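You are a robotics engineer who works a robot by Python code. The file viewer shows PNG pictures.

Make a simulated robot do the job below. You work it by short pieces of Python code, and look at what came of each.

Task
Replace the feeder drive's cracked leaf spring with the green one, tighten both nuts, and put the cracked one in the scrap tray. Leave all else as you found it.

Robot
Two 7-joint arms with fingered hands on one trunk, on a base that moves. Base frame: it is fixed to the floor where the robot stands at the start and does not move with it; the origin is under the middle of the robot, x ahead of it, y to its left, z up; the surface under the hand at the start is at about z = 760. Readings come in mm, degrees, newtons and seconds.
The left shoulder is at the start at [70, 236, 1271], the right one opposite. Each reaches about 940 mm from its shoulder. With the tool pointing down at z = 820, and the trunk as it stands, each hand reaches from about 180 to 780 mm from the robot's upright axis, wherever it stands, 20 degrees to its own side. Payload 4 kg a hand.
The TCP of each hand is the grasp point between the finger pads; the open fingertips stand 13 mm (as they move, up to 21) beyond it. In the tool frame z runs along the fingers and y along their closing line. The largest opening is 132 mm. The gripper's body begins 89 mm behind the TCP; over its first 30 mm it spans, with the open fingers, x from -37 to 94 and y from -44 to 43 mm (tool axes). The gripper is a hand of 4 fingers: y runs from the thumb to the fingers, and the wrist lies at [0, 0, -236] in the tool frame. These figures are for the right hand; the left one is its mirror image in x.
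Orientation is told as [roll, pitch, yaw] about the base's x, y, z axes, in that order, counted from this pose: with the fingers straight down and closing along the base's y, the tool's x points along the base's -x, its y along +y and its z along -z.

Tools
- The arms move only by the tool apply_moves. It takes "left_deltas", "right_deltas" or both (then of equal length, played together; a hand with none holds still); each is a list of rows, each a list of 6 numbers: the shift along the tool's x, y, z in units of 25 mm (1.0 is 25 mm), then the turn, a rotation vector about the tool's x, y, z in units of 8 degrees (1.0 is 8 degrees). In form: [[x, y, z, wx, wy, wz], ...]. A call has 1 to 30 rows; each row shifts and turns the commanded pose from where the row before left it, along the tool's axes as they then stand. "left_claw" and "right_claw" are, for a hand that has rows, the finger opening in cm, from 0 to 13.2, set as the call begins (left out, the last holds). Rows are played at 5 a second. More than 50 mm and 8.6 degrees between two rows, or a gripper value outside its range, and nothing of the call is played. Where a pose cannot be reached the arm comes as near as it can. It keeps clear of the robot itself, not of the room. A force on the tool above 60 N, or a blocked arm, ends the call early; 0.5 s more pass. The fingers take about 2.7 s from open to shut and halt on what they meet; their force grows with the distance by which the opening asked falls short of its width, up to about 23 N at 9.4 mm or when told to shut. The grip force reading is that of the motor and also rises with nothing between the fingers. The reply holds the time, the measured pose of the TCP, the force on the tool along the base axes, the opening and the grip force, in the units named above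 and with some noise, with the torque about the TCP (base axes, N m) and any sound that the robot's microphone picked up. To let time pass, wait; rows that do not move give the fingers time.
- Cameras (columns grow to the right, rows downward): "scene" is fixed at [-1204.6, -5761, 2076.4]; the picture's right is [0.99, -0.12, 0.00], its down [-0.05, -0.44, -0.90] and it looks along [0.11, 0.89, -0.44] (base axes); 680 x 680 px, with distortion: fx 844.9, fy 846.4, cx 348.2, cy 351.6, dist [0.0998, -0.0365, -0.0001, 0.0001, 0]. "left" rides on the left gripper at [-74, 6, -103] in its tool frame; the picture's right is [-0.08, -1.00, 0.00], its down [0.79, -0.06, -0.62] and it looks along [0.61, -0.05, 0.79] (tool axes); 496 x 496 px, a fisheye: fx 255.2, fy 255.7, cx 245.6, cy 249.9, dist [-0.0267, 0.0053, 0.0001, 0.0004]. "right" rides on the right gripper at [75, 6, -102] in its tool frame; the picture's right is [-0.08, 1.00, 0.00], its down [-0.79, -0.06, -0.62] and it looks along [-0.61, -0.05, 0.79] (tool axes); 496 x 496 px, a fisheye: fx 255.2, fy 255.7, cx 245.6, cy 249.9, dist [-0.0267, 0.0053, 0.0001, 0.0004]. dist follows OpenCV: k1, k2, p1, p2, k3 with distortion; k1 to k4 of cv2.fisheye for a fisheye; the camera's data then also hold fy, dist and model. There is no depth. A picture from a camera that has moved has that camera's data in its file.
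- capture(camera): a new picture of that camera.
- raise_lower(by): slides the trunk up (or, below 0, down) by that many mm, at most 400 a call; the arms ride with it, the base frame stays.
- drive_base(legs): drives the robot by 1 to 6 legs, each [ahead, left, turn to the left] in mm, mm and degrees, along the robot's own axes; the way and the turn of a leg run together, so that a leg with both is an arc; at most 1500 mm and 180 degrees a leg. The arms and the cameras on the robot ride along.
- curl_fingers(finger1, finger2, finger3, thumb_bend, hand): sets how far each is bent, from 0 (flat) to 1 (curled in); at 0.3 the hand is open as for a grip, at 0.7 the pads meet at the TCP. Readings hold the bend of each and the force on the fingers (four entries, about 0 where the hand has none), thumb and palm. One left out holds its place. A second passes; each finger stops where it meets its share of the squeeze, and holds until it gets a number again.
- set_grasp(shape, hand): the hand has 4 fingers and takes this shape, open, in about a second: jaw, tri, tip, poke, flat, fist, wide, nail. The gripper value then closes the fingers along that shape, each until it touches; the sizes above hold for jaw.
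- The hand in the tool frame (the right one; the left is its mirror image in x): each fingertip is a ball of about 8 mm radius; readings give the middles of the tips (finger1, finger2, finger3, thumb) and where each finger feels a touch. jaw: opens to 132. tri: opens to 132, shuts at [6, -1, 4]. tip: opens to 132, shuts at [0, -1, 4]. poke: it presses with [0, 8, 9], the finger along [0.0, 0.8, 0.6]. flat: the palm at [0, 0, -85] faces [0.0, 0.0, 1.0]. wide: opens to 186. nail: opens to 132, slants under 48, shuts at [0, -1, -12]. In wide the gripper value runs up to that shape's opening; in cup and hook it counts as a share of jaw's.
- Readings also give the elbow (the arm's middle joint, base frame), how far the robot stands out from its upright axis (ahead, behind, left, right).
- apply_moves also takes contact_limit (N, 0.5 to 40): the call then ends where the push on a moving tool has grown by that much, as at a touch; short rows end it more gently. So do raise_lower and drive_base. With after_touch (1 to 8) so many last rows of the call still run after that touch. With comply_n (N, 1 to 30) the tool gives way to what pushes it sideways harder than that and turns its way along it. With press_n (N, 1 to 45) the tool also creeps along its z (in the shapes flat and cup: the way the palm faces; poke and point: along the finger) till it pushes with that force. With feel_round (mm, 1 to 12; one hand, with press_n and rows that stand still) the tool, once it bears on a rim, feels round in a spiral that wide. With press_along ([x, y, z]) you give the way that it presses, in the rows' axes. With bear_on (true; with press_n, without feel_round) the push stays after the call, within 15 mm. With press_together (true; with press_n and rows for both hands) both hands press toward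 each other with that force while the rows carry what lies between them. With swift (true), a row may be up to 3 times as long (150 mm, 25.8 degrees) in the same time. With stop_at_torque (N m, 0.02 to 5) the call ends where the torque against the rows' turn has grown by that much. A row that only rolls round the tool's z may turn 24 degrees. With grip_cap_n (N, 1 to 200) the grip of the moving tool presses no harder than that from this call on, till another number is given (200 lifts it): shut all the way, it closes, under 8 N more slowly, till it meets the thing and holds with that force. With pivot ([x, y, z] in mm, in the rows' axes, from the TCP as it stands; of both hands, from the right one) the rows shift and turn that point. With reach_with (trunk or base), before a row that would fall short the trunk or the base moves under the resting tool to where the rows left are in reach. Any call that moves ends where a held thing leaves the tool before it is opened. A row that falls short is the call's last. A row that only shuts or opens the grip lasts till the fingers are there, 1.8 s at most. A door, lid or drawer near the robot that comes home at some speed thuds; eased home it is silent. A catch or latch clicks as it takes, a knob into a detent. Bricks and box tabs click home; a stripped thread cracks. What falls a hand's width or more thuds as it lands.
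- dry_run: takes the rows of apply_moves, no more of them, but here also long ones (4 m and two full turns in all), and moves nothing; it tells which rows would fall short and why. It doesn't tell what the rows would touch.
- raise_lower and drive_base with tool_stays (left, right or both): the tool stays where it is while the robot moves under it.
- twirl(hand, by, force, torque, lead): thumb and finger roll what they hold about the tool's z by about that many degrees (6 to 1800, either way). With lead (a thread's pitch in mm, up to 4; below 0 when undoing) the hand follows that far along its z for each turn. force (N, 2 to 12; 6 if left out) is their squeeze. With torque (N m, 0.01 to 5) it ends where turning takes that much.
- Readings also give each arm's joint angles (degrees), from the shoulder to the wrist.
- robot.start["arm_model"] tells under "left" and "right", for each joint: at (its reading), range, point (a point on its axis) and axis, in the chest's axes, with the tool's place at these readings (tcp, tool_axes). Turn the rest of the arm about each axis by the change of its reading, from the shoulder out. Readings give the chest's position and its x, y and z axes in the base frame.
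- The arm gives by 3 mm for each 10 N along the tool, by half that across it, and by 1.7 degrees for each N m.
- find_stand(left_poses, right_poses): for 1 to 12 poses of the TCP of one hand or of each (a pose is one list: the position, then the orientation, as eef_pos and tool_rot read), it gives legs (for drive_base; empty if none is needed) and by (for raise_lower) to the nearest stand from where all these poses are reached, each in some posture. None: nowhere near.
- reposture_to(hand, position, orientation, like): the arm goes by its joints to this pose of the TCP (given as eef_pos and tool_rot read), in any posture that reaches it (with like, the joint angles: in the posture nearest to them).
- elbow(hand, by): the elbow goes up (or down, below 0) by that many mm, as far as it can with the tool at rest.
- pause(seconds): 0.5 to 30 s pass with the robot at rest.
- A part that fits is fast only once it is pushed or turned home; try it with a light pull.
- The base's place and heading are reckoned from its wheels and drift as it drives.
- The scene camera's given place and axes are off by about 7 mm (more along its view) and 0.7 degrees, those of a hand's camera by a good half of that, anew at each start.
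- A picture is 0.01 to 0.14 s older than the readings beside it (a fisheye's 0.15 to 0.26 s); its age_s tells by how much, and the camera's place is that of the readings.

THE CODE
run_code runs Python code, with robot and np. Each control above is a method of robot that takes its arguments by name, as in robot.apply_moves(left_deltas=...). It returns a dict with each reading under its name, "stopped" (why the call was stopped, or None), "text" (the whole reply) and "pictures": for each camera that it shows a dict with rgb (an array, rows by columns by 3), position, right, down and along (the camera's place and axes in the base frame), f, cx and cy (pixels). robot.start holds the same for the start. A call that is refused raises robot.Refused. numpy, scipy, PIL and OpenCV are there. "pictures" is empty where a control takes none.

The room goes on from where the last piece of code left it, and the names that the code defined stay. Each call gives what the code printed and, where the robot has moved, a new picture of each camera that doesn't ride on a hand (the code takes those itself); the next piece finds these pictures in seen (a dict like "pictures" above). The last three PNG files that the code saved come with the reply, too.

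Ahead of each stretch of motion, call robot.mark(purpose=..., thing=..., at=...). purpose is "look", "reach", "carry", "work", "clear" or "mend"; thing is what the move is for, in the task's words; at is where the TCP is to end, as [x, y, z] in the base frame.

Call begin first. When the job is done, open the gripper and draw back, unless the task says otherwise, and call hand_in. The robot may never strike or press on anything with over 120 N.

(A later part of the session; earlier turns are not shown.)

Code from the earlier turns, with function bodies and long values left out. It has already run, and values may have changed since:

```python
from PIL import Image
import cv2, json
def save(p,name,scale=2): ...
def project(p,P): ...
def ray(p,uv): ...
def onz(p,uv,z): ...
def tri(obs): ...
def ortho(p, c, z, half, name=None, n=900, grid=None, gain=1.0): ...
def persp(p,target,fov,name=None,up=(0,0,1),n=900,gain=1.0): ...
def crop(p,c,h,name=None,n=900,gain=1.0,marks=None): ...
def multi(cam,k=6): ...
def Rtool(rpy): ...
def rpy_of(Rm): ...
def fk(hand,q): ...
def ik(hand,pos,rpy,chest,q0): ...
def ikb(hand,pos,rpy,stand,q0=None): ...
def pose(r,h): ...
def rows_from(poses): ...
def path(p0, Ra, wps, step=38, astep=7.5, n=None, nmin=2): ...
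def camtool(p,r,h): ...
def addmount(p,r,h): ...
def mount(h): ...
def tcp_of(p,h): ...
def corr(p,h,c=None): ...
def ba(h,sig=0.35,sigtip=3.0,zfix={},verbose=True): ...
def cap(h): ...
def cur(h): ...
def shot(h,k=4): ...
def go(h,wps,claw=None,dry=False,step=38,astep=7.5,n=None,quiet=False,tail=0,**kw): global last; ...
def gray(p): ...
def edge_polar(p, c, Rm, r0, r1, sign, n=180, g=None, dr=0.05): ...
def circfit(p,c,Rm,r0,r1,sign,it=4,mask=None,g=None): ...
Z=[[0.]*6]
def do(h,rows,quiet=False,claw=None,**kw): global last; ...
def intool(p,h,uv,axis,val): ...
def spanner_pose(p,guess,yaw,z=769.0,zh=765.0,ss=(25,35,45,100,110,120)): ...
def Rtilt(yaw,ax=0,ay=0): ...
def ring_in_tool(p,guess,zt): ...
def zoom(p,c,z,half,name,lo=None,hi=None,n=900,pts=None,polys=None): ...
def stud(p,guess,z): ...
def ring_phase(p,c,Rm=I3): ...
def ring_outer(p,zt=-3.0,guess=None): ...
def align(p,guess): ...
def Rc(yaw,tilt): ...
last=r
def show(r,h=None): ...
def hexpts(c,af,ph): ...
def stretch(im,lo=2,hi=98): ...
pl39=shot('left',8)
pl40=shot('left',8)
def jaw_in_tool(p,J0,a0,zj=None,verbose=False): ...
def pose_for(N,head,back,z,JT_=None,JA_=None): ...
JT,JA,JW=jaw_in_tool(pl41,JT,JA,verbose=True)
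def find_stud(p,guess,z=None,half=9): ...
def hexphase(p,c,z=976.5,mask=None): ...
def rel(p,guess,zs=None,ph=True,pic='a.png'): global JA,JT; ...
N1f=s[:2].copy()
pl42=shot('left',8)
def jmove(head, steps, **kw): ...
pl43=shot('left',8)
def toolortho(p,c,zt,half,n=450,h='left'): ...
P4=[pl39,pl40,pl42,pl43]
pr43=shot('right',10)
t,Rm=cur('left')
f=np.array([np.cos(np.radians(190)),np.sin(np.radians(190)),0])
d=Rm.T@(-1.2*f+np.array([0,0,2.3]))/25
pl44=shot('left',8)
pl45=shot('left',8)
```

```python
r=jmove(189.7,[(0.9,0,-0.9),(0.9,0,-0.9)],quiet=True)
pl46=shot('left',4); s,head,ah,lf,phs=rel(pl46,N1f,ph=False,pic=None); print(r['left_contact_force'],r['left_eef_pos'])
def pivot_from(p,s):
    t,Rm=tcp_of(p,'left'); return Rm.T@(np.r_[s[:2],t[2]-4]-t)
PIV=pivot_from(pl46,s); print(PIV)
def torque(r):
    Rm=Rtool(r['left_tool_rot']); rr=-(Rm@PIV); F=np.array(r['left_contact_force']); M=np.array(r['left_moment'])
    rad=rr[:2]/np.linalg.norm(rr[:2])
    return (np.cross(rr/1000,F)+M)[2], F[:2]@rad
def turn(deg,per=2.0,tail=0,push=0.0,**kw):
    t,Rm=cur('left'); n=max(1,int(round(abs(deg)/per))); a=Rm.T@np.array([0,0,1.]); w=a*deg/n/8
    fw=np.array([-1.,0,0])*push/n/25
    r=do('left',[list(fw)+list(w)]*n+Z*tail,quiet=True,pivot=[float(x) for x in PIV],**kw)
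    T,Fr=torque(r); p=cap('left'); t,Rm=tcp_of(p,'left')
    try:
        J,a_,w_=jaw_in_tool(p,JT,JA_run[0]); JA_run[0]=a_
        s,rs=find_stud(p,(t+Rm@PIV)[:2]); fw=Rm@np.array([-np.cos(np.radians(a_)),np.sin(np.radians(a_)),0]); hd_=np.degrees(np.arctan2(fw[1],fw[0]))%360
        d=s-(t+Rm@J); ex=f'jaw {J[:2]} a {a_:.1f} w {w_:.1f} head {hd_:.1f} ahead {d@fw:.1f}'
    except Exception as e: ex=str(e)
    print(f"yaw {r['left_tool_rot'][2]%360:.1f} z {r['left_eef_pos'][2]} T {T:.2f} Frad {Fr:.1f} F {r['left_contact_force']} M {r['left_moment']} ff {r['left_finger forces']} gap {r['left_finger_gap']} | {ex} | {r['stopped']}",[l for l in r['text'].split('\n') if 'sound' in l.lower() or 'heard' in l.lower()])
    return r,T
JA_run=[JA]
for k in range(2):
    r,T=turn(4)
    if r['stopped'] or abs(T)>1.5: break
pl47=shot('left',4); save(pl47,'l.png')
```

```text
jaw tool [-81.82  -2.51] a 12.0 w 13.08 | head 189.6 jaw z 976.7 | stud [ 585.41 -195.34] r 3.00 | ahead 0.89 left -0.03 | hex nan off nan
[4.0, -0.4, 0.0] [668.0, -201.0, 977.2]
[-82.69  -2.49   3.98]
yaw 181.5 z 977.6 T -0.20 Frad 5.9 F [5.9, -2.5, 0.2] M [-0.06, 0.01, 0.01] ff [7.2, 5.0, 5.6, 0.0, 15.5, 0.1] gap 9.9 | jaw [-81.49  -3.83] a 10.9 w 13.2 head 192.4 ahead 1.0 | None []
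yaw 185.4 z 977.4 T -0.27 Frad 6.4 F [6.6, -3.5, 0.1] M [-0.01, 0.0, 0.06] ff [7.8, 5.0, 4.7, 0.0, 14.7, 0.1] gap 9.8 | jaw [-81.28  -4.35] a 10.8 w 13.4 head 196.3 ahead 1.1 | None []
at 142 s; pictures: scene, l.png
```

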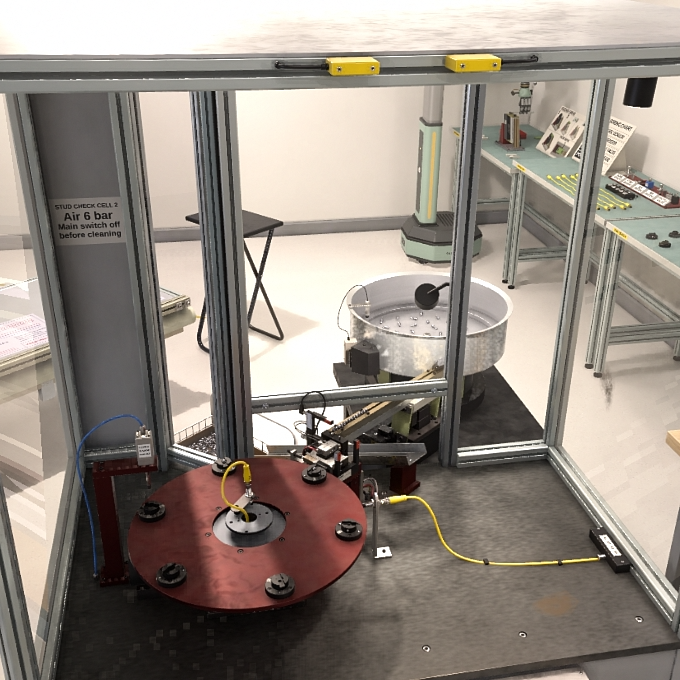

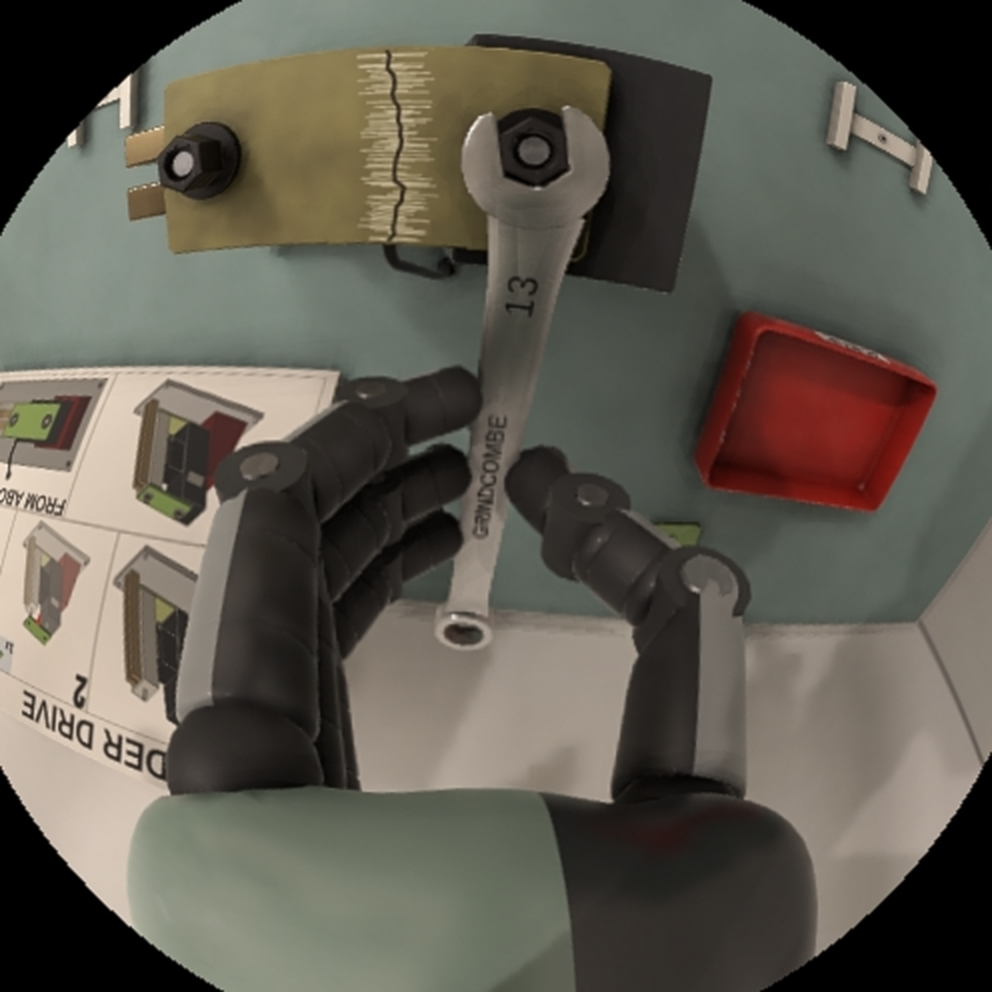

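```python
s,head,ah,lf,phs=rel(pl47,N1f,pic='a.png')
r,T=turn(4,push=-0.4)
if not r['stopped'] and abs(T)<1.5: r,T=turn(4)
pl48=shot('left',6); s,head,ah,lf,phs=rel(pl48,N1f,pic='b.png'); save(pl48,'l.png')
```

```text
jaw tool [-81.3   -4.38] a 10.8 w 13.36 | head 196.3 jaw z 975.7 | stud [ 584.92 -195.09] r 3.02 | ahead 1.09 left -0.11 | hex 15.5 off -0.8
yaw 189.4 z 977.8 T -0.10 Frad 5.7 F [5.9, -0.7, 0.4] M [0.0, 0.01, 0.02] ff [7.4, 4.9, 4.8, 0.0, 14.8, 0.0] gap 9.8 | jaw [-81.3   -4.39] a 10.9 w 13.2 head 200.3 ahead 1.0 | None []
yaw 193.3 z 977.4 T -0.22 Frad 4.2 F [4.7, -2.2, -0.6] M [0.0, 0.0, 0.04] ff [7.9, 4.9, 4.4, 0.0, 14.5, 0.0] gap 9.5 | jaw [-81.53  -4.23] a 10.3 w 13.2 head 203.7 ahead 0.9 | None []
jaw tool [-81.55  -4.25] a 10.3 w 13.24 | head 203.7 jaw z 976.7 | stud [ 584.9  -194.42] r 3.00 | ahead 0.88 left -0.03 | hex 24.5 off 0.8
at 144 s; pictures: scene, a.png, b.png, l.png
```

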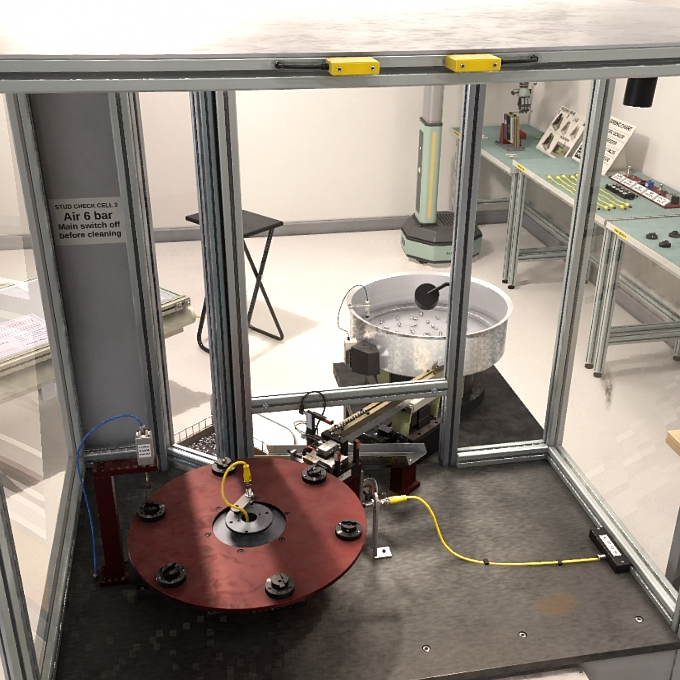

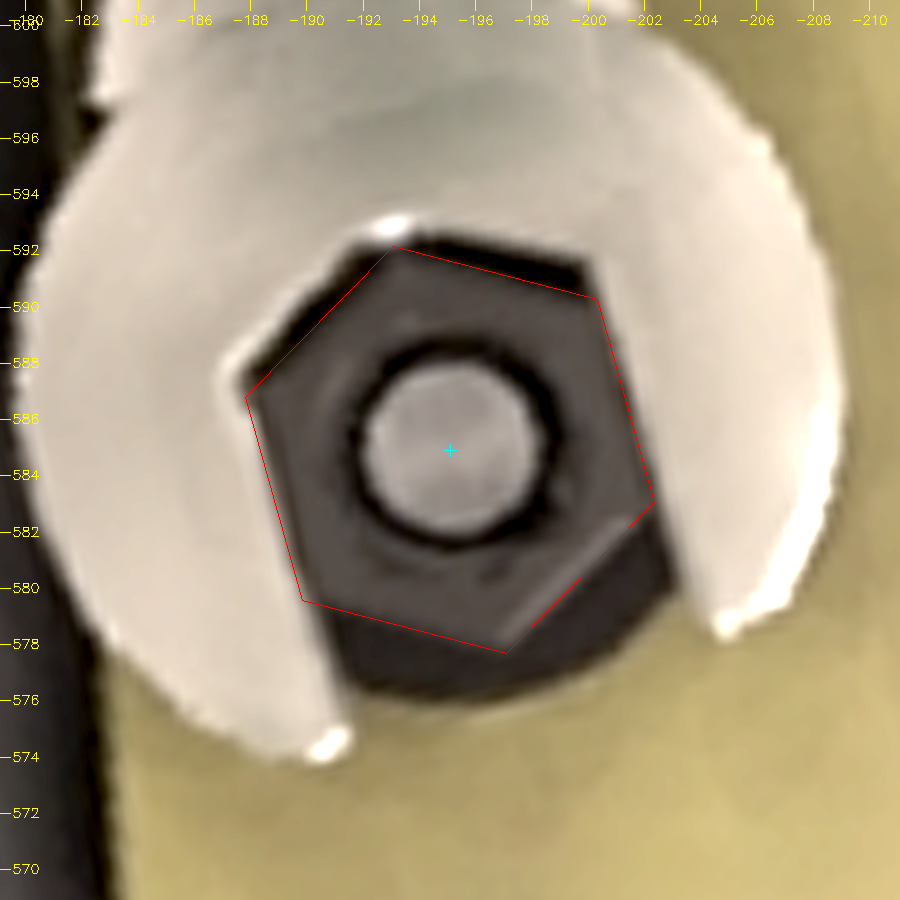

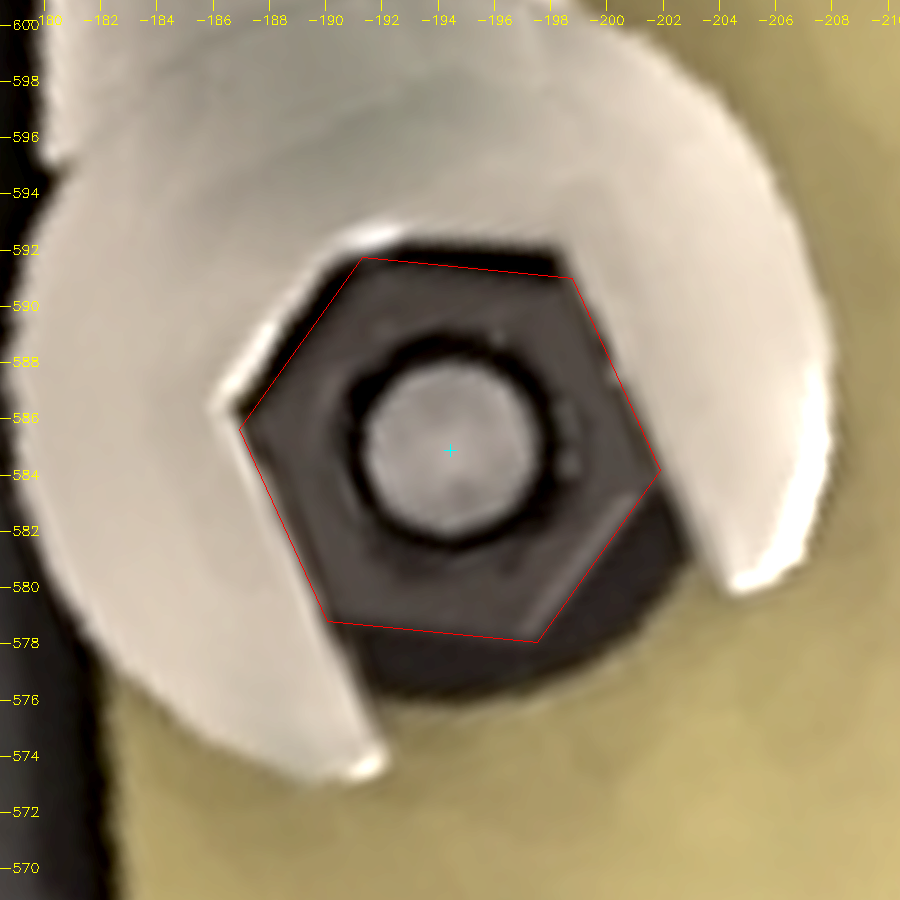

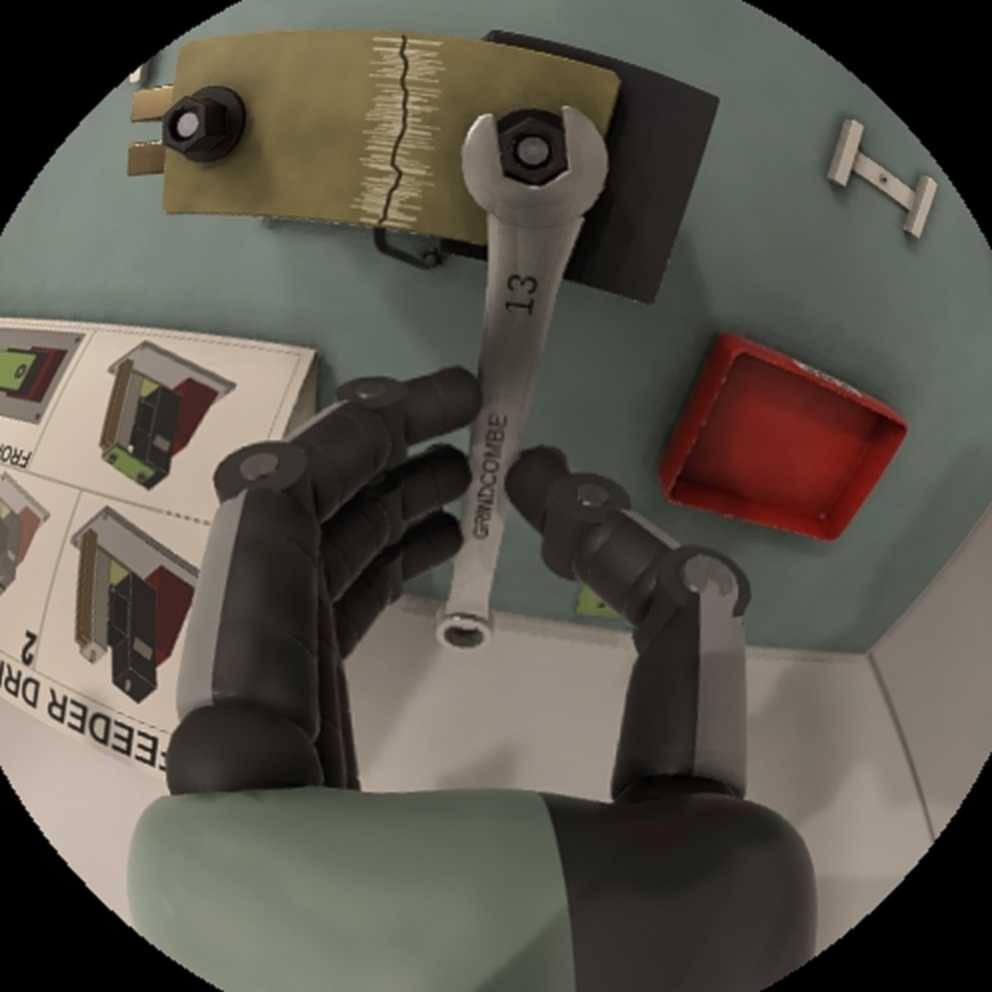

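```python
for k in range(3):
    r,T=turn(12,per=4,tail=0,push=-0.2)
    if r['stopped'] or abs(T)>1.0: break
pl49=shot('left',6); s,head,ah,lf,phs=rel(pl49,N1f,pic='b.png'); save(pl49,'l.png'); print(r['left_joint angles'])
```

```text
yaw 205.5 z 977.4 T -0.21 Frad 2.5 F [3.3, -1.3, -0.8] M [-0.02, -0.03, 0.0] ff [6.9, 4.9, 5.1, 0.0, 15.3, 0.1] gap 9.5 | jaw [-81.77  -3.92] a 11.5 w 13.3 head 217.0 ahead 1.0 | None []
yaw 217.5 z 976.6 T -0.13 Frad 3.0 F [3.4, 0.5, 0.2] M [-0.01, -0.03, 0.0] ff [7.4, 4.7, 4.9, 0.0, 15.6, 0.0] gap 9.5 | jaw [-81.9   -3.43] a 11.2 w 13.3 head 228.8 ahead 1.1 | None []
yaw 229.5 z 977.9 T -0.10 Frad 1.3 F [2.0, -0.1, -0.5] M [0.01, 0.01, 0.03] ff [8.1, 4.7, 4.5, 0.1, 15.8, 0.2] gap 9.5 | jaw [-81.81  -2.56] a 12.6 w 13.4 head 242.1 ahead 1.1 | None []
jaw tool [-81.76  -2.56] a 12.6 w 13.44 | head 242.1 jaw z 976.5 | stud [ 584.73 -195.24] r 3.04 | ahead 1.19 left 0.00 | hex 1.0 off -1.1
[92.1, 19.5, -108.1, 105.0, -70.6, -4.8, 134.0]
at 147 s; pictures: scene, b.png, l.png
```

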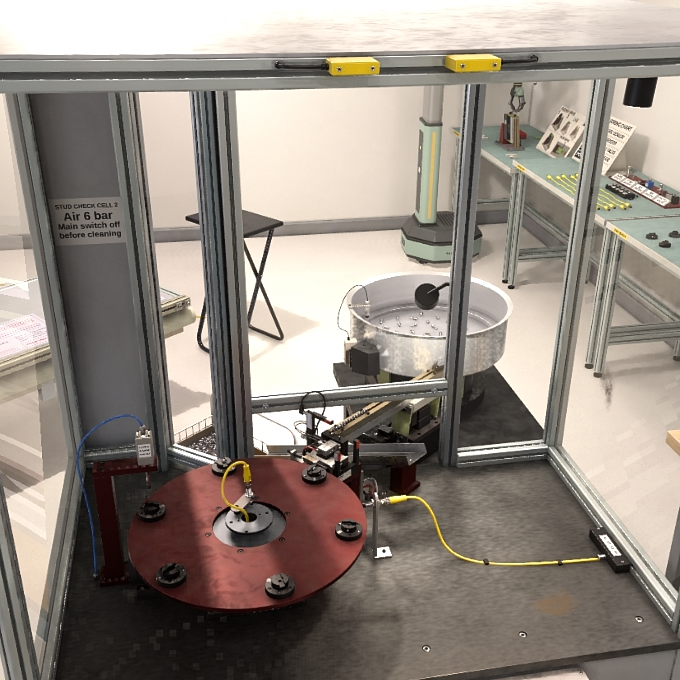

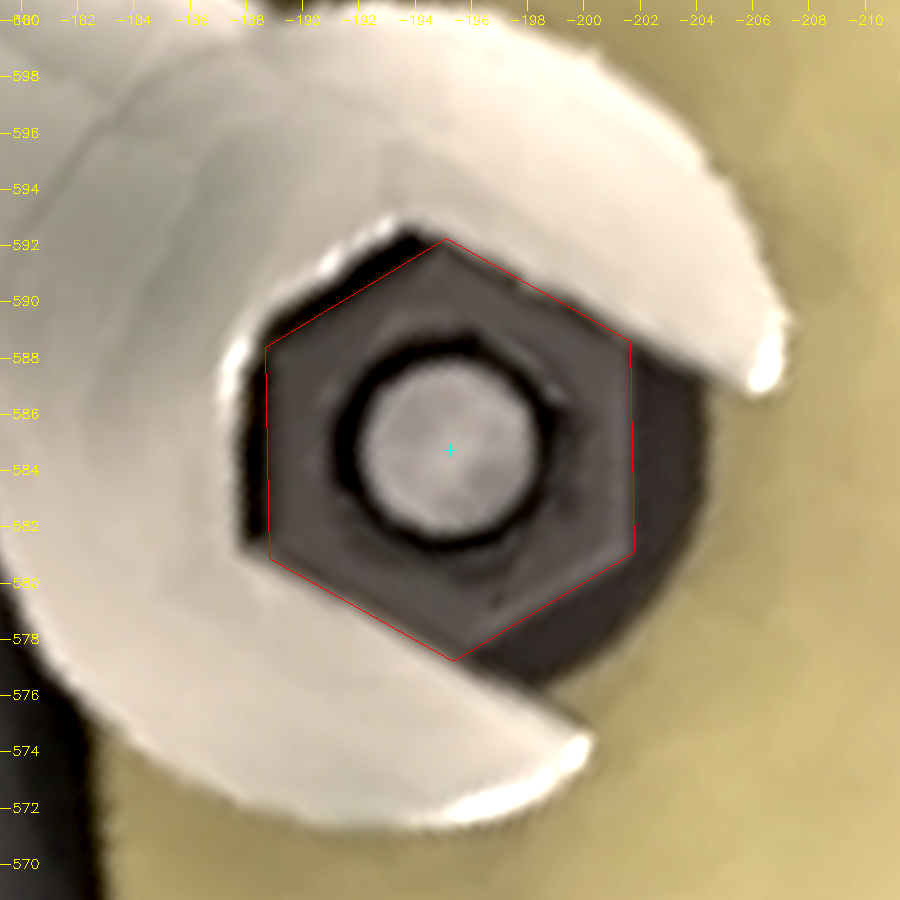

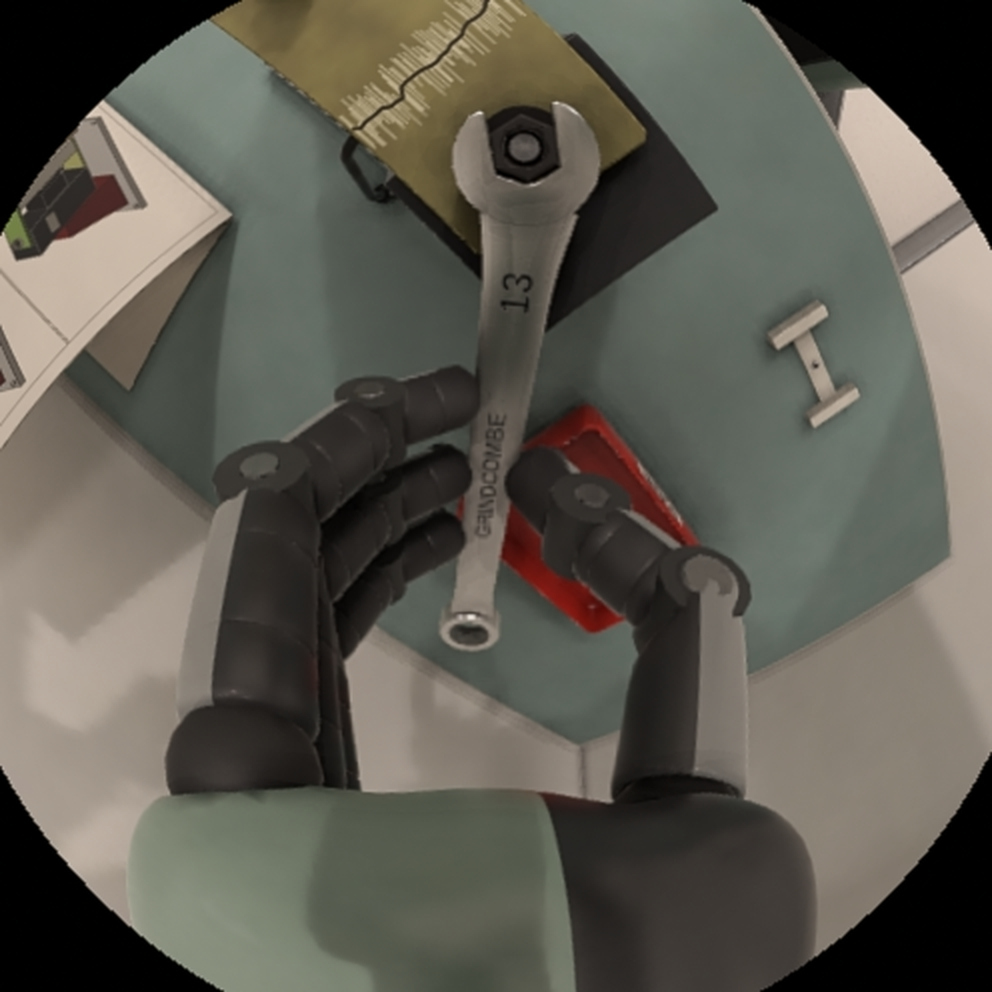

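```python
for p in (pl45,pl47,pl48): print(find_stud(p,(590,-275)))
N1f=np.array([584.8,-194.9]); N2f=np.array([590.0,-274.7]); ZT=978.8
def Rlev(yaw): return Rtilt(yaw,-2.8)
def pose_for(N,head,back,z):
    Rm=Rlev(head-JA); f=np.array([np.cos(np.radians(head)),np.sin(np.radians(head))])
    return np.r_[np.array(N[:2])-back*f-(Rm@JT)[:2],z],Rm
JA=12.2
t,Rm=cur('left'); f=np.array([np.cos(np.radians(head)),np.sin(np.radians(head)),0])
P2,R2=pose_for(N2f,189,19,ZT)
robot.mark(purpose='carry',thing='spanner',at=list(P2))
r=jmove(head,[(-3,0,0),(-5,0,0),(-6,0,0.3),(-5,0,1)],quiet=True,contact_limit=6); print(r['stopped'],r['left_finger_gap'])
if not r['stopped']:
    Pm,Rmid=pose_for((590,-225),212,28,985)
    Pn,Rn=pose_for(N2f,192,24,982)
    r=go('left',[(Pm,Rmid),(Pn,Rn),(P2,R2)],step=25,astep=6)
    pl50=shot('left',8); s,head,ah,lf,phs=rel(pl50,N2f); save(pl50,'l.png')
```

```text
(array([ 589.4 , -274.18,  975.2 ]), np.float64(3.0378344782711224))
(array([ 590.76, -274.59,  975.2 ]), np.float64(3.0178838227427103))
(array([ 591.83, -273.52,  975.2 ]), np.float64(2.9999509388113395))
None 9.5
t 151.1 stopped None
left [689.7, -278.9, 980.5] [3.4, -0.1, 176.8] F [0.4, 0.6, -1.8] M [-0.01, -0.01, -0.02] gap 10.0 grip 18.1 jaw
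   ff [6.6, 4.3, 5.7, 0.0, 16.6, 0.0] tips [[-23.4, 9.6, 5.6], [0.2, 11.1, 4.9], [22.8, 11.8, 5.2], [0.3, -14.3, 2.7]] touch [[-23.2, 4.9, 3.7], [-0.3, 5.8, 4.4], [22.5, 5.8, 3.9], [0.5, -7.8, 3.5]]
   cur [ 690.24 -280.17  980.23] [  3.39  -0.21 176.91]
jaw tool [-82.15  -3.15] a 12.6 w 12.96 | head 189.4 jaw z 979.0 | stud [ 590.53 -276.55] r 3.00 | ahead 18.23 left 0.92 | hex 11.0 off 1.6
at 151 s; pictures: scene, a.png, l.png
```

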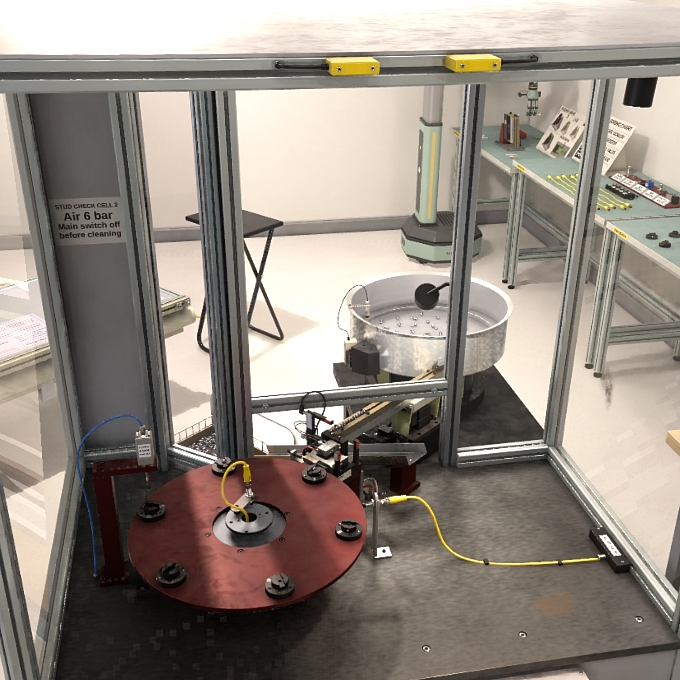

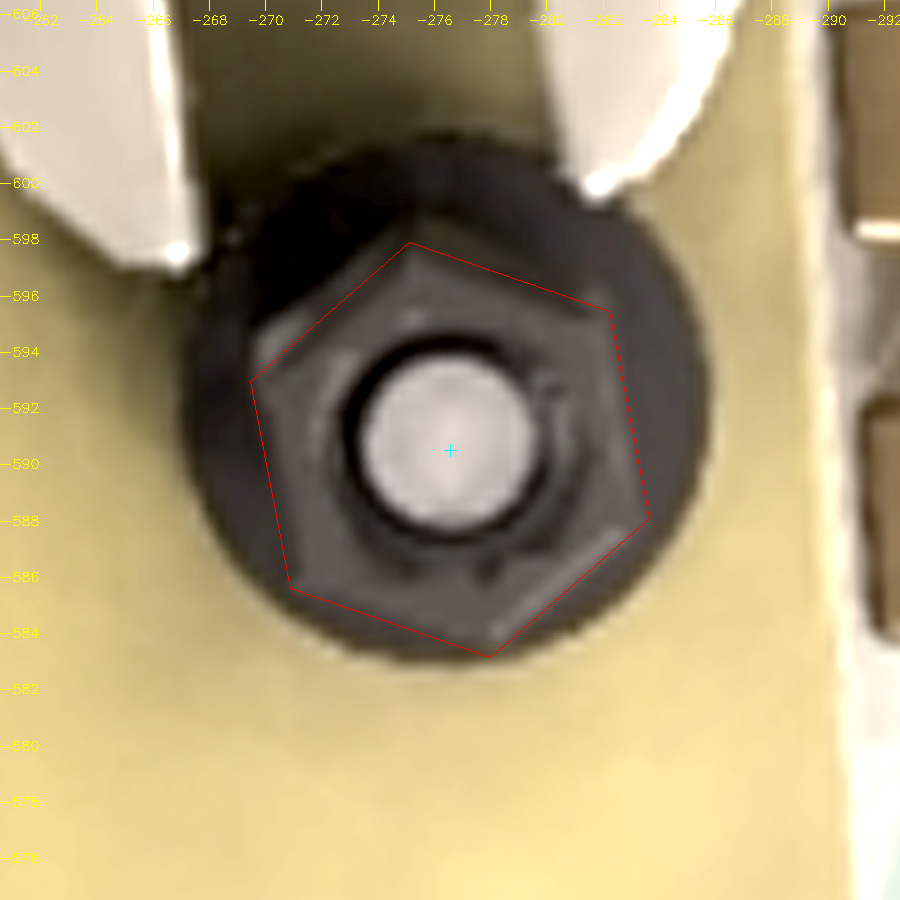

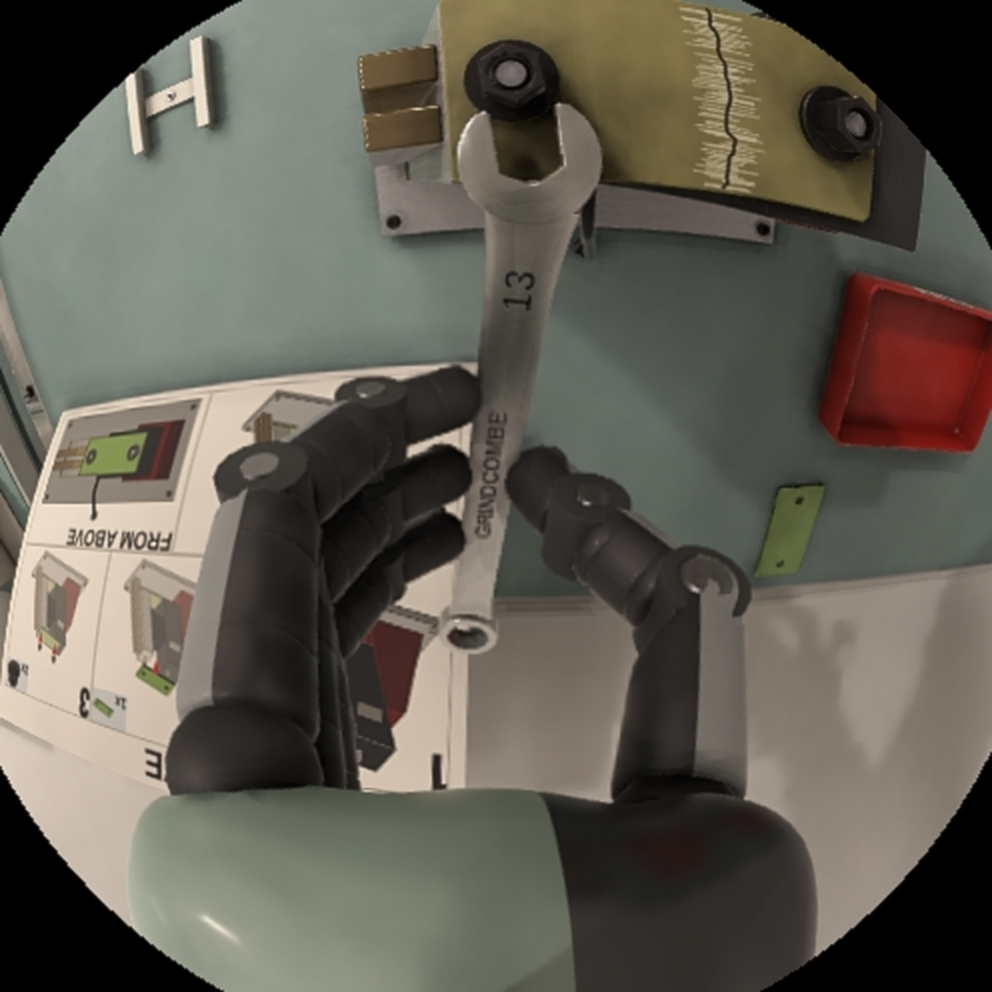

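```python
robot.mark(purpose='work',thing='right nut',at=list(pose_for(s,189.5,1,ZT)[0]))
r=jmove(head,[(0.8,0.6,-0.5),(1.4,0.35,-0.4),(2,0,0),(2.3,0,0),(2.5,0,0),(2.5,0,0),(2.5,0,0),(2,0,-0.3),(1.2,0,-0.3)],contact_limit=6,quiet=True); print(r['stopped'],r['left_contact_force'],r['left_eef_pos'])
pl51=shot('left',6); s,head,ah,lf,phs=rel(pl51,s)
if ah<2.6:
    PIV=pivot_from(pl51,s); JA_run=[JA]
    r,T=turn(6,per=2,push=max(0,ah-1.4))
    if not r['stopped'] and abs(T)<1.0:
        r,T=turn(22,per=4)
        if not r['stopped'] and abs(T)<1.0: r,T=turn(22,per=4)
    pl52=shot('left',6); s,head,ah,lf,phs=rel(pl52,s,pic='b.png'); save(pl52,'l.png')
```

```text
None [-0.3, -0.8, -0.8] [674.6, -281.4, 980.6]
jaw tool [-82.08  -3.04] a 12.8 w 12.96 | head 189.8 jaw z 978.3 | stud [ 590.09 -275.38] r 3.00 | ahead 2.48 left 0.02 | hex 9.0 off -0.8
yaw 182.7 z 979.1 T -0.22 Frad 1.8 F [1.9, -2.8, -1.0] M [0.02, -0.01, 0.02] ff [7.1, 4.2, 5.8, 0.0, 14.5, 0.1] gap 10.0 | jaw [-81.95  -4.36] a 10.8 w 12.9 head 193.5 ahead 1.3 | None []
yaw 204.9 z 981.7 T -0.16 Frad 0.9 F [1.8, -2.0, -0.7] M [0.01, 0.01, 0.06] ff [8.1, 4.0, 4.8, 0.0, 14.4, 0.0] gap 9.6 | jaw [-82.05  -2.43] a 12.9 w 13.1 head 217.8 ahead 1.3 | None []
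yaw 227.2 z 978.8 T -0.10 Frad 2.4 F [2.9, 0.5, 0.2] M [0.02, 0.0, 0.05] ff [7.8, 3.9, 4.8, 0.0, 15.1, 0.0] gap 9.6 | jaw [-81.96  -2.33] a 13.2 w 13.2 head 240.3 ahead 1.5 | None []
jaw tool [-81.99  -2.33] a 13.2 w 13.24 | head 240.3 jaw z 977.7 | stud [ 590.06 -274.7 ] r 3.02 | ahead 1.51 left 0.07 | hex 59.0 off -1.3
at 157 s; pictures: scene, a.png, b.png, l.png
```

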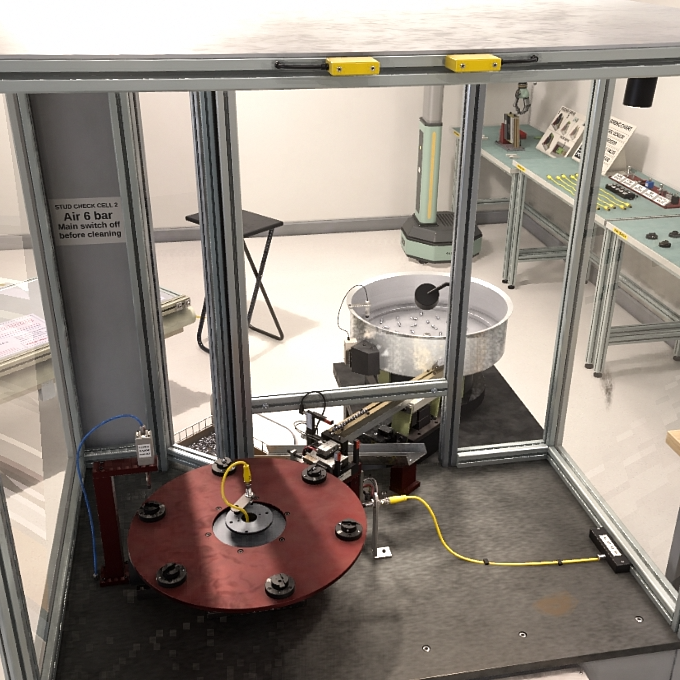

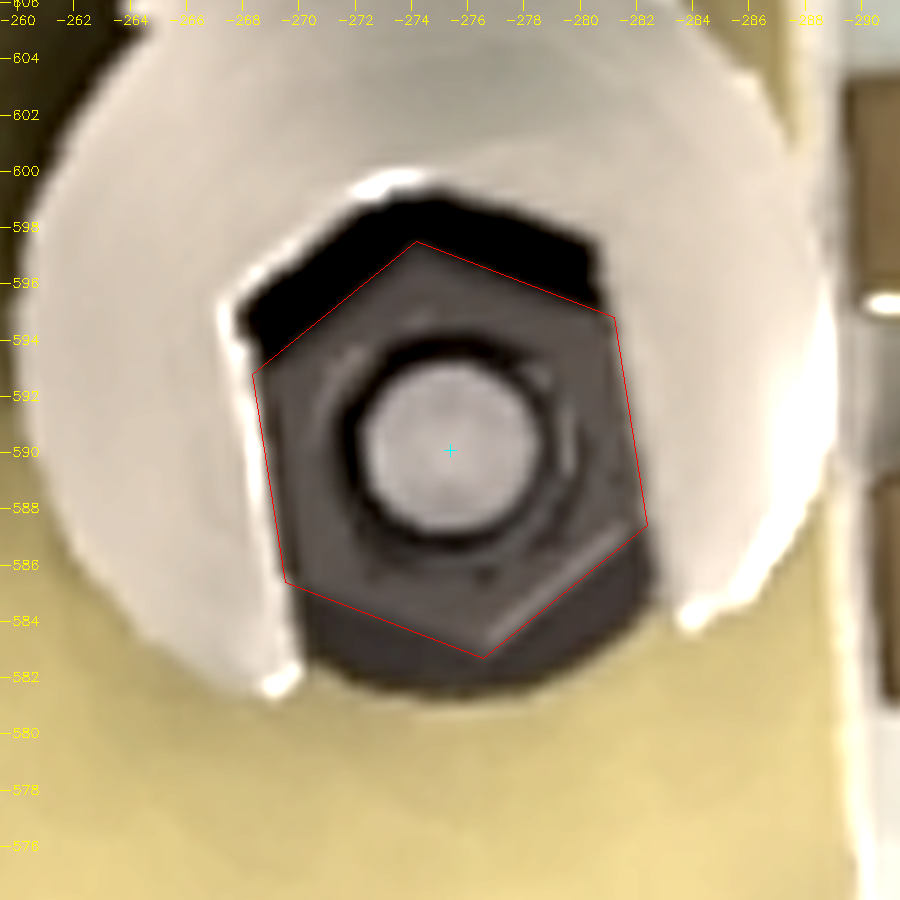

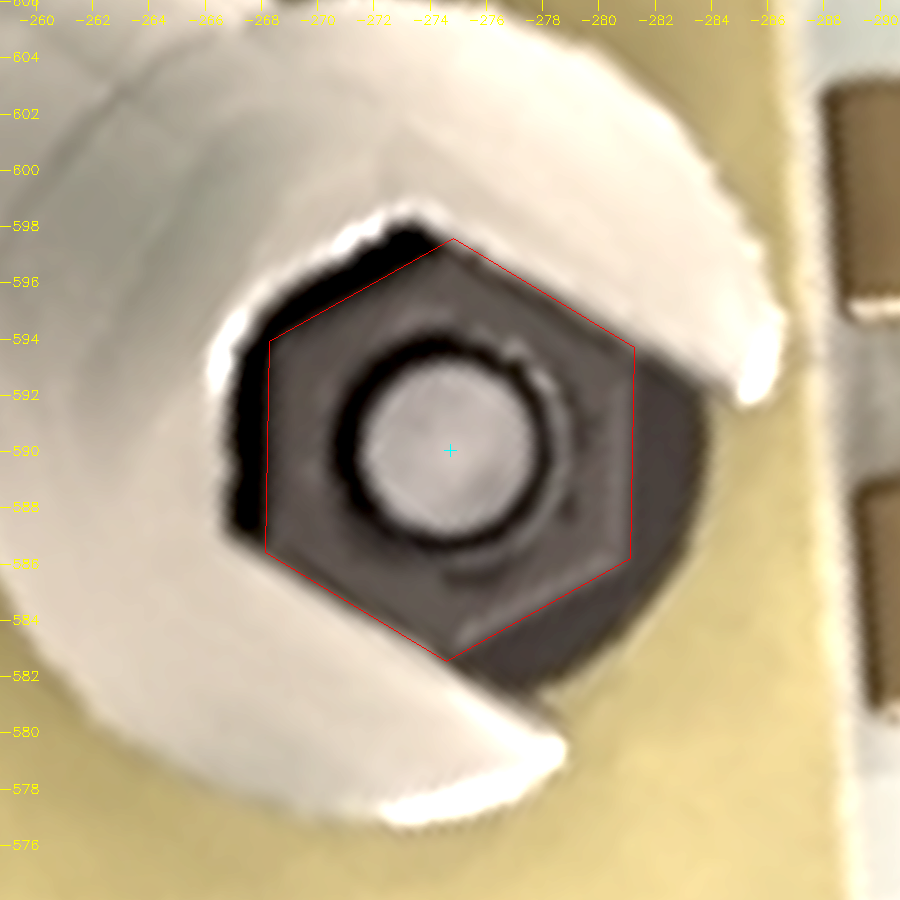

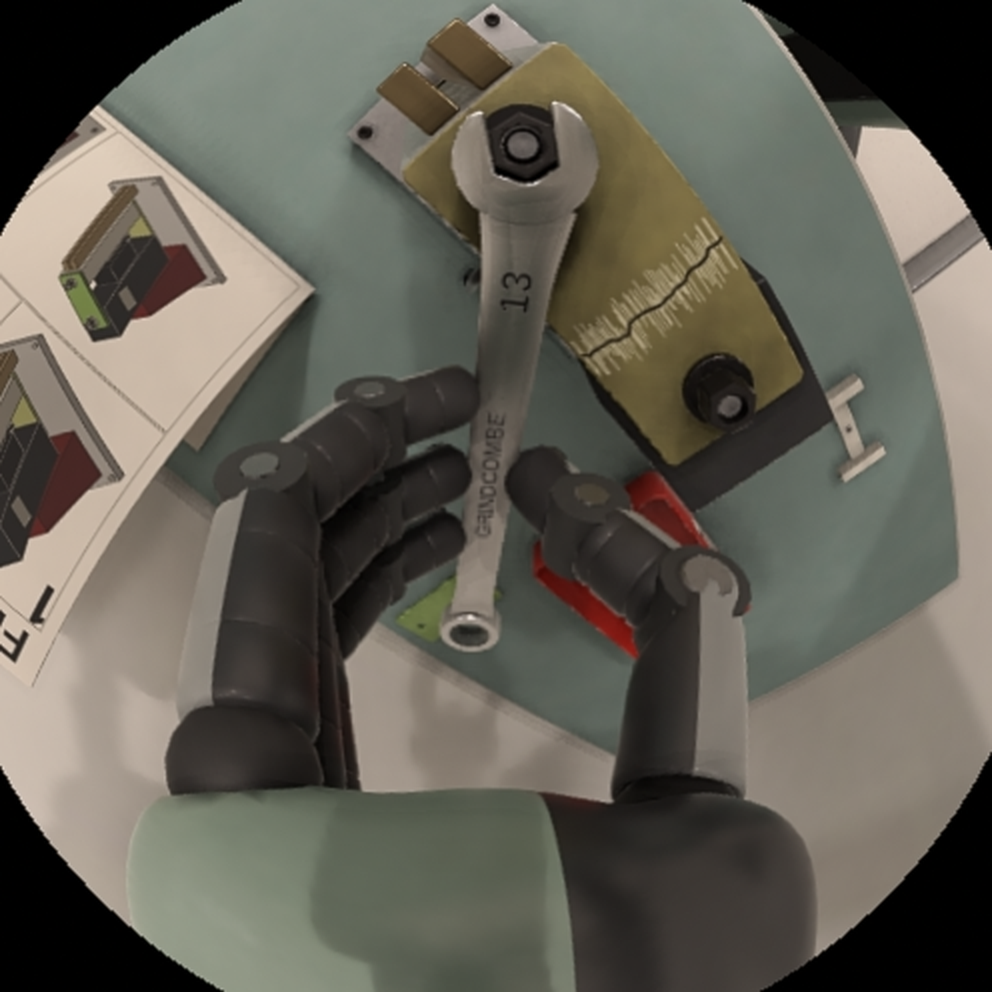

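```python
ql=[70,25,-100,70,-60,0,60]
for st in [(245,-187,0,1376),(245,-187,0,1260),(230,-187,0,1230)]:
    print(st)
    for h,pos,rpy,q0 in [('left',(477,36,779),(0,0,276),[45,50,-90,115,-64,-40,150]),('left',(886,-6,757),(0,0,8),[70,25,-100,70,-60,0,-120]),('left',(886,-6,757),(0,0,188),ql),('left',(587,-236,962),(0,0,94),[90,0,-100,100,-70,0,0]),('left',(587,-236,962),(0,0,274),[90,0,-100,100,-70,0,160]),('left',(887,250,773),(0,0,274),[70,25,-100,70,-60,0,120]),('left',(647,-334,978),(0,0,138),ql),
                         ('right',(584,-196,962),(0,0,30),None),('right',(589,-276,1000),(0,0,30),None),('right',(470,-300,760),(0,0,30),None),('right',(450,-430,1000),(0,0,30),None)]:
        q,e,el=ikb(h,pos,rpy,st,q0); print('  ',h,pos,rpy,q.round(0),round(e,1),el.round(0))
```

```text
(245, -187, 0, 1376)
   left (477, 36, 779) (0, 0, 276) [ 38.  54. -95. 120. -56. -48. 148.] 0.0 [ 209.  501. 1195.]
   left (886, -6, 757) (0, 0, 8) [  68.   -2. -146.   23.  -40.   34. -119.] 0.1 [ 382.  208. 1221.]
   left (886, -6, 757) (0, 0, 188) [  68.   -2. -146.   23.  -39.   34.   61.] 0.1 [ 382.  208. 1221.]
   left (587, -236, 962) (0, 0, 94) [  87.    1. -106.  110.  -76.   -8.   22.] 0.0 [ 418.  212. 1349.]
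   left (587, -236, 962) (0, 0, 274) [ 68.  11. -89.  99. -84. -16. 172.] 78.9 [ 394.  270. 1247.]
   left (887, 250, 773) (0, 0, 274) [  64.   17. -147.   12.  -33.   45.  130.] 8.2 [ 364.  323. 1207.]
   left (647, -334, 978) (0, 0, 138) [  86.  -13. -102.   82.  -79.   -2.   53.] 0.0 [ 401.  129. 1348.]
   right (584, -196, 962) (0, 0, 30) [  80.   12. -100.  118.  -84.  -14.   76.] 0.0 [ 411. -278. 1311.]
   right (589, -276, 1000) (0, 0, 30) [ 86.  27. -99. 130. -84. -10.  73.] 0.0 [ 393. -364. 1348.]
   right (470, -300, 760) (0, 0, 30) [  45.   32. -107.  112.  -63.  -50.   44.] 0.0 [ 287. -391. 1152.]
   right (450, -430, 1000) (0, 0, 30) [ 71.  62. -96. 144. -84. -17.  52.] 67.9 [ 252. -525. 1311.]
(245, -187, 0, 1260)
   left (477, 36, 779) (0, 0, 276) [ 42.  58. -83. 139. -84. -41. 172.] 8.7 [ 214.  516. 1107.]
   left (886, -6, 757) (0, 0, 8) [  78.   14. -110.   48.  -66.    6. -135.] 0.0 [ 406.  295. 1182.]
   left (886, -6, 757) (0, 0, 188) [  78.   14. -110.   48.  -66.    6.   45.] 0.0 [ 406.  294. 1182.]
   left (587, -236, 962) (0, 0, 94) [ 99.   3. -95. 117. -82.   6.  28.] 0.0 [ 416.  222. 1311.]
   left (587, -236, 962) (0, 0, 274) [ 92.   7. -93.  98. -84.  12. 172.] 111.1 [ 419.  249. 1271.]
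   left (887, 250, 773) (0, 0, 274) [  79.   31. -116.   35.  -64.   19.  105.] 0.0 [ 377.  389. 1190.]
   left (647, -334, 978) (0, 0, 138) [100. -12. -94.  88. -84.  10.  58.] 0.0 [ 400.  136. 1315.]
   right (584, -196, 962) (0, 0, 30) [ 97.  13. -94. 126. -84.   5.  84.] 0.0 [ 414. -280. 1303.]
   right (589, -276, 1000) (0, 0, 30) [104.  28. -92. 136. -84.  11.  79.] 0.0 [ 383. -370. 1336.]
   right (470, -300, 760) (0, 0, 30) [  64.   26. -111.  132.  -82.  -39.   78.] 0.0 [ 357. -362. 1108.]
   right (450, -430, 1000) (0, 0, 30) [ 111.   61. -106.  144.  -84.   21.   52.] 107.8 [ 258. -521. 1323.]
(230, -187, 0, 1230)
   left (477, 36, 779) (0, 0, 276) [ 49.  61. -83. 142. -84. -34. 172.] 17.6 [ 222.  525. 1104.]
   left (886, -6, 757) (0, 0, 8) [  81.   13. -110.   46.  -68.    9. -136.] 0.0 [ 411.  287. 1169.]
   left (886, -6, 757) (0, 0, 188) [  81.   13. -110.   46.  -68.    9.   44.] 0.0 [ 411.  286. 1169.]
   left (587, -236, 962) (0, 0, 94) [102.   4. -92. 115. -84.  10.  25.] 0.0 [ 413.  228. 1300.]
   left (587, -236, 962) (0, 0, 274) [ 99.   5. -96.  95. -84.  19. 172.] 105.3 [ 415.  234. 1286.]
   left (887, 250, 773) (0, 0, 274) [  83.   28. -122.   32.  -64.   25.  105.] 0.0 [ 386.  376. 1176.]
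   left (647, -334, 978) (0, 0, 138) [104. -12. -94.  85. -84.  15.  55.] 0.0 [ 395.  137. 1311.]
   right (584, -196, 962) (0, 0, 30) [101.  14. -92. 125. -84.  10.  81.] 0.0 [ 409. -287. 1299.]
   right (589, -276, 1000) (0, 0, 30) [108.  29. -92. 134. -84.  17.  75.] 0.0 [ 374. -374. 1331.]
   right (470, -300, 760) (0, 0, 30) [  69.   26. -110.  136.  -83.  -34.   81.] 0.0 [ 371. -361. 1106.]
   right (450, -430, 1000) (0, 0, 30) [ 122.   60. -108.  144.  -84.   29.   53.] 97.9 [ 247. -518. 1329.]
at 157 s; pictures: none, as the robot has not moved
```

```python
robot.mark(purpose='carry',thing='spanner',at=[477,36,779])
r=jmove(head,[(-3,0,0),(-5,0,0),(-6,0,0.5),(-5,0,3)],quiet=True,contact_limit=6); print(r['stopped'],r['left_finger_gap'])
if not r['stopped']:
    t,Rm=cur('left')
    r=go('left',[(t+[0,22,24],Rlev(229)),((600,-60,1000),Rlev(240)),((510,25,900),Rlev(265)),((477.5,36,800),Rlev(278.5)),((477.3,36,791),Rlev(279))],step=34)
    pl53=shot('left'); save(pl53,'l.png'); ortho(pl53,(480,15),772,95,'b.png',grid=10,gain=1.2)
```

```text
stopped in row 3 (left hand): the force on the tool changed by as much as was asked; the commanded pose now lies on the row's line, as far along as the tool got 9.6
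at 159 s; pictures: scene
```

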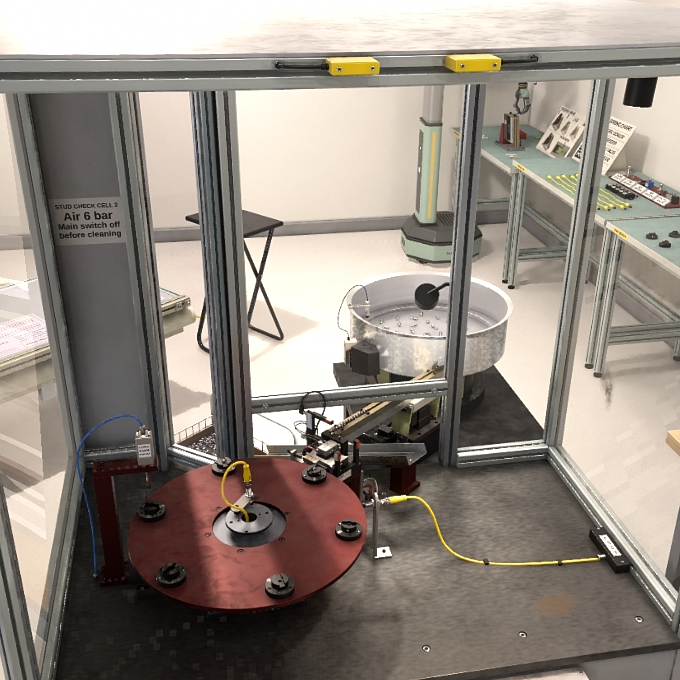

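```python
show(last,'left'); pl53=shot('left',6); s,head,ah,lf,phs=rel(pl53,N2f); save(pl53,'l.png')
```

```text
t 158.6 stopped stopped in row 3 (left hand): the force on the tool changed by as much as was asked; the commanded pose now lies on the row's line, as far along as the tool got
left [650.2, -212.2, 979.3] [2.8, -0.2, -132.9] F [1.8, 1.0, -0.8] M [0.03, 0.0, 0.06] gap 9.6 grip 18.3 jaw
   ff [7.2, 3.9, 5.1, 0.0, 15.6, 0.1] tips [[-23.5, 9.7, 5.2], [0.0, 12.1, 4.5], [23.1, 11.9, 5.2], [0.8, -14.5, 3.1]] touch [[-23.1, 4.5, 3.4], [-0.2, 5.8, 4.2], [22.7, 5.8, 5.0], [0.4, -8.2, 3.7]]
jaw tool [-82.07  -2.29] a 14.0 w 13.28 | head 241.0 jaw z 976.9 | stud [ 590.31 -274.41] r 3.01 | ahead 4.58 left 0.00 | hex 59.0 off -2.0
at 159 s; pictures: a.png, l.png
```

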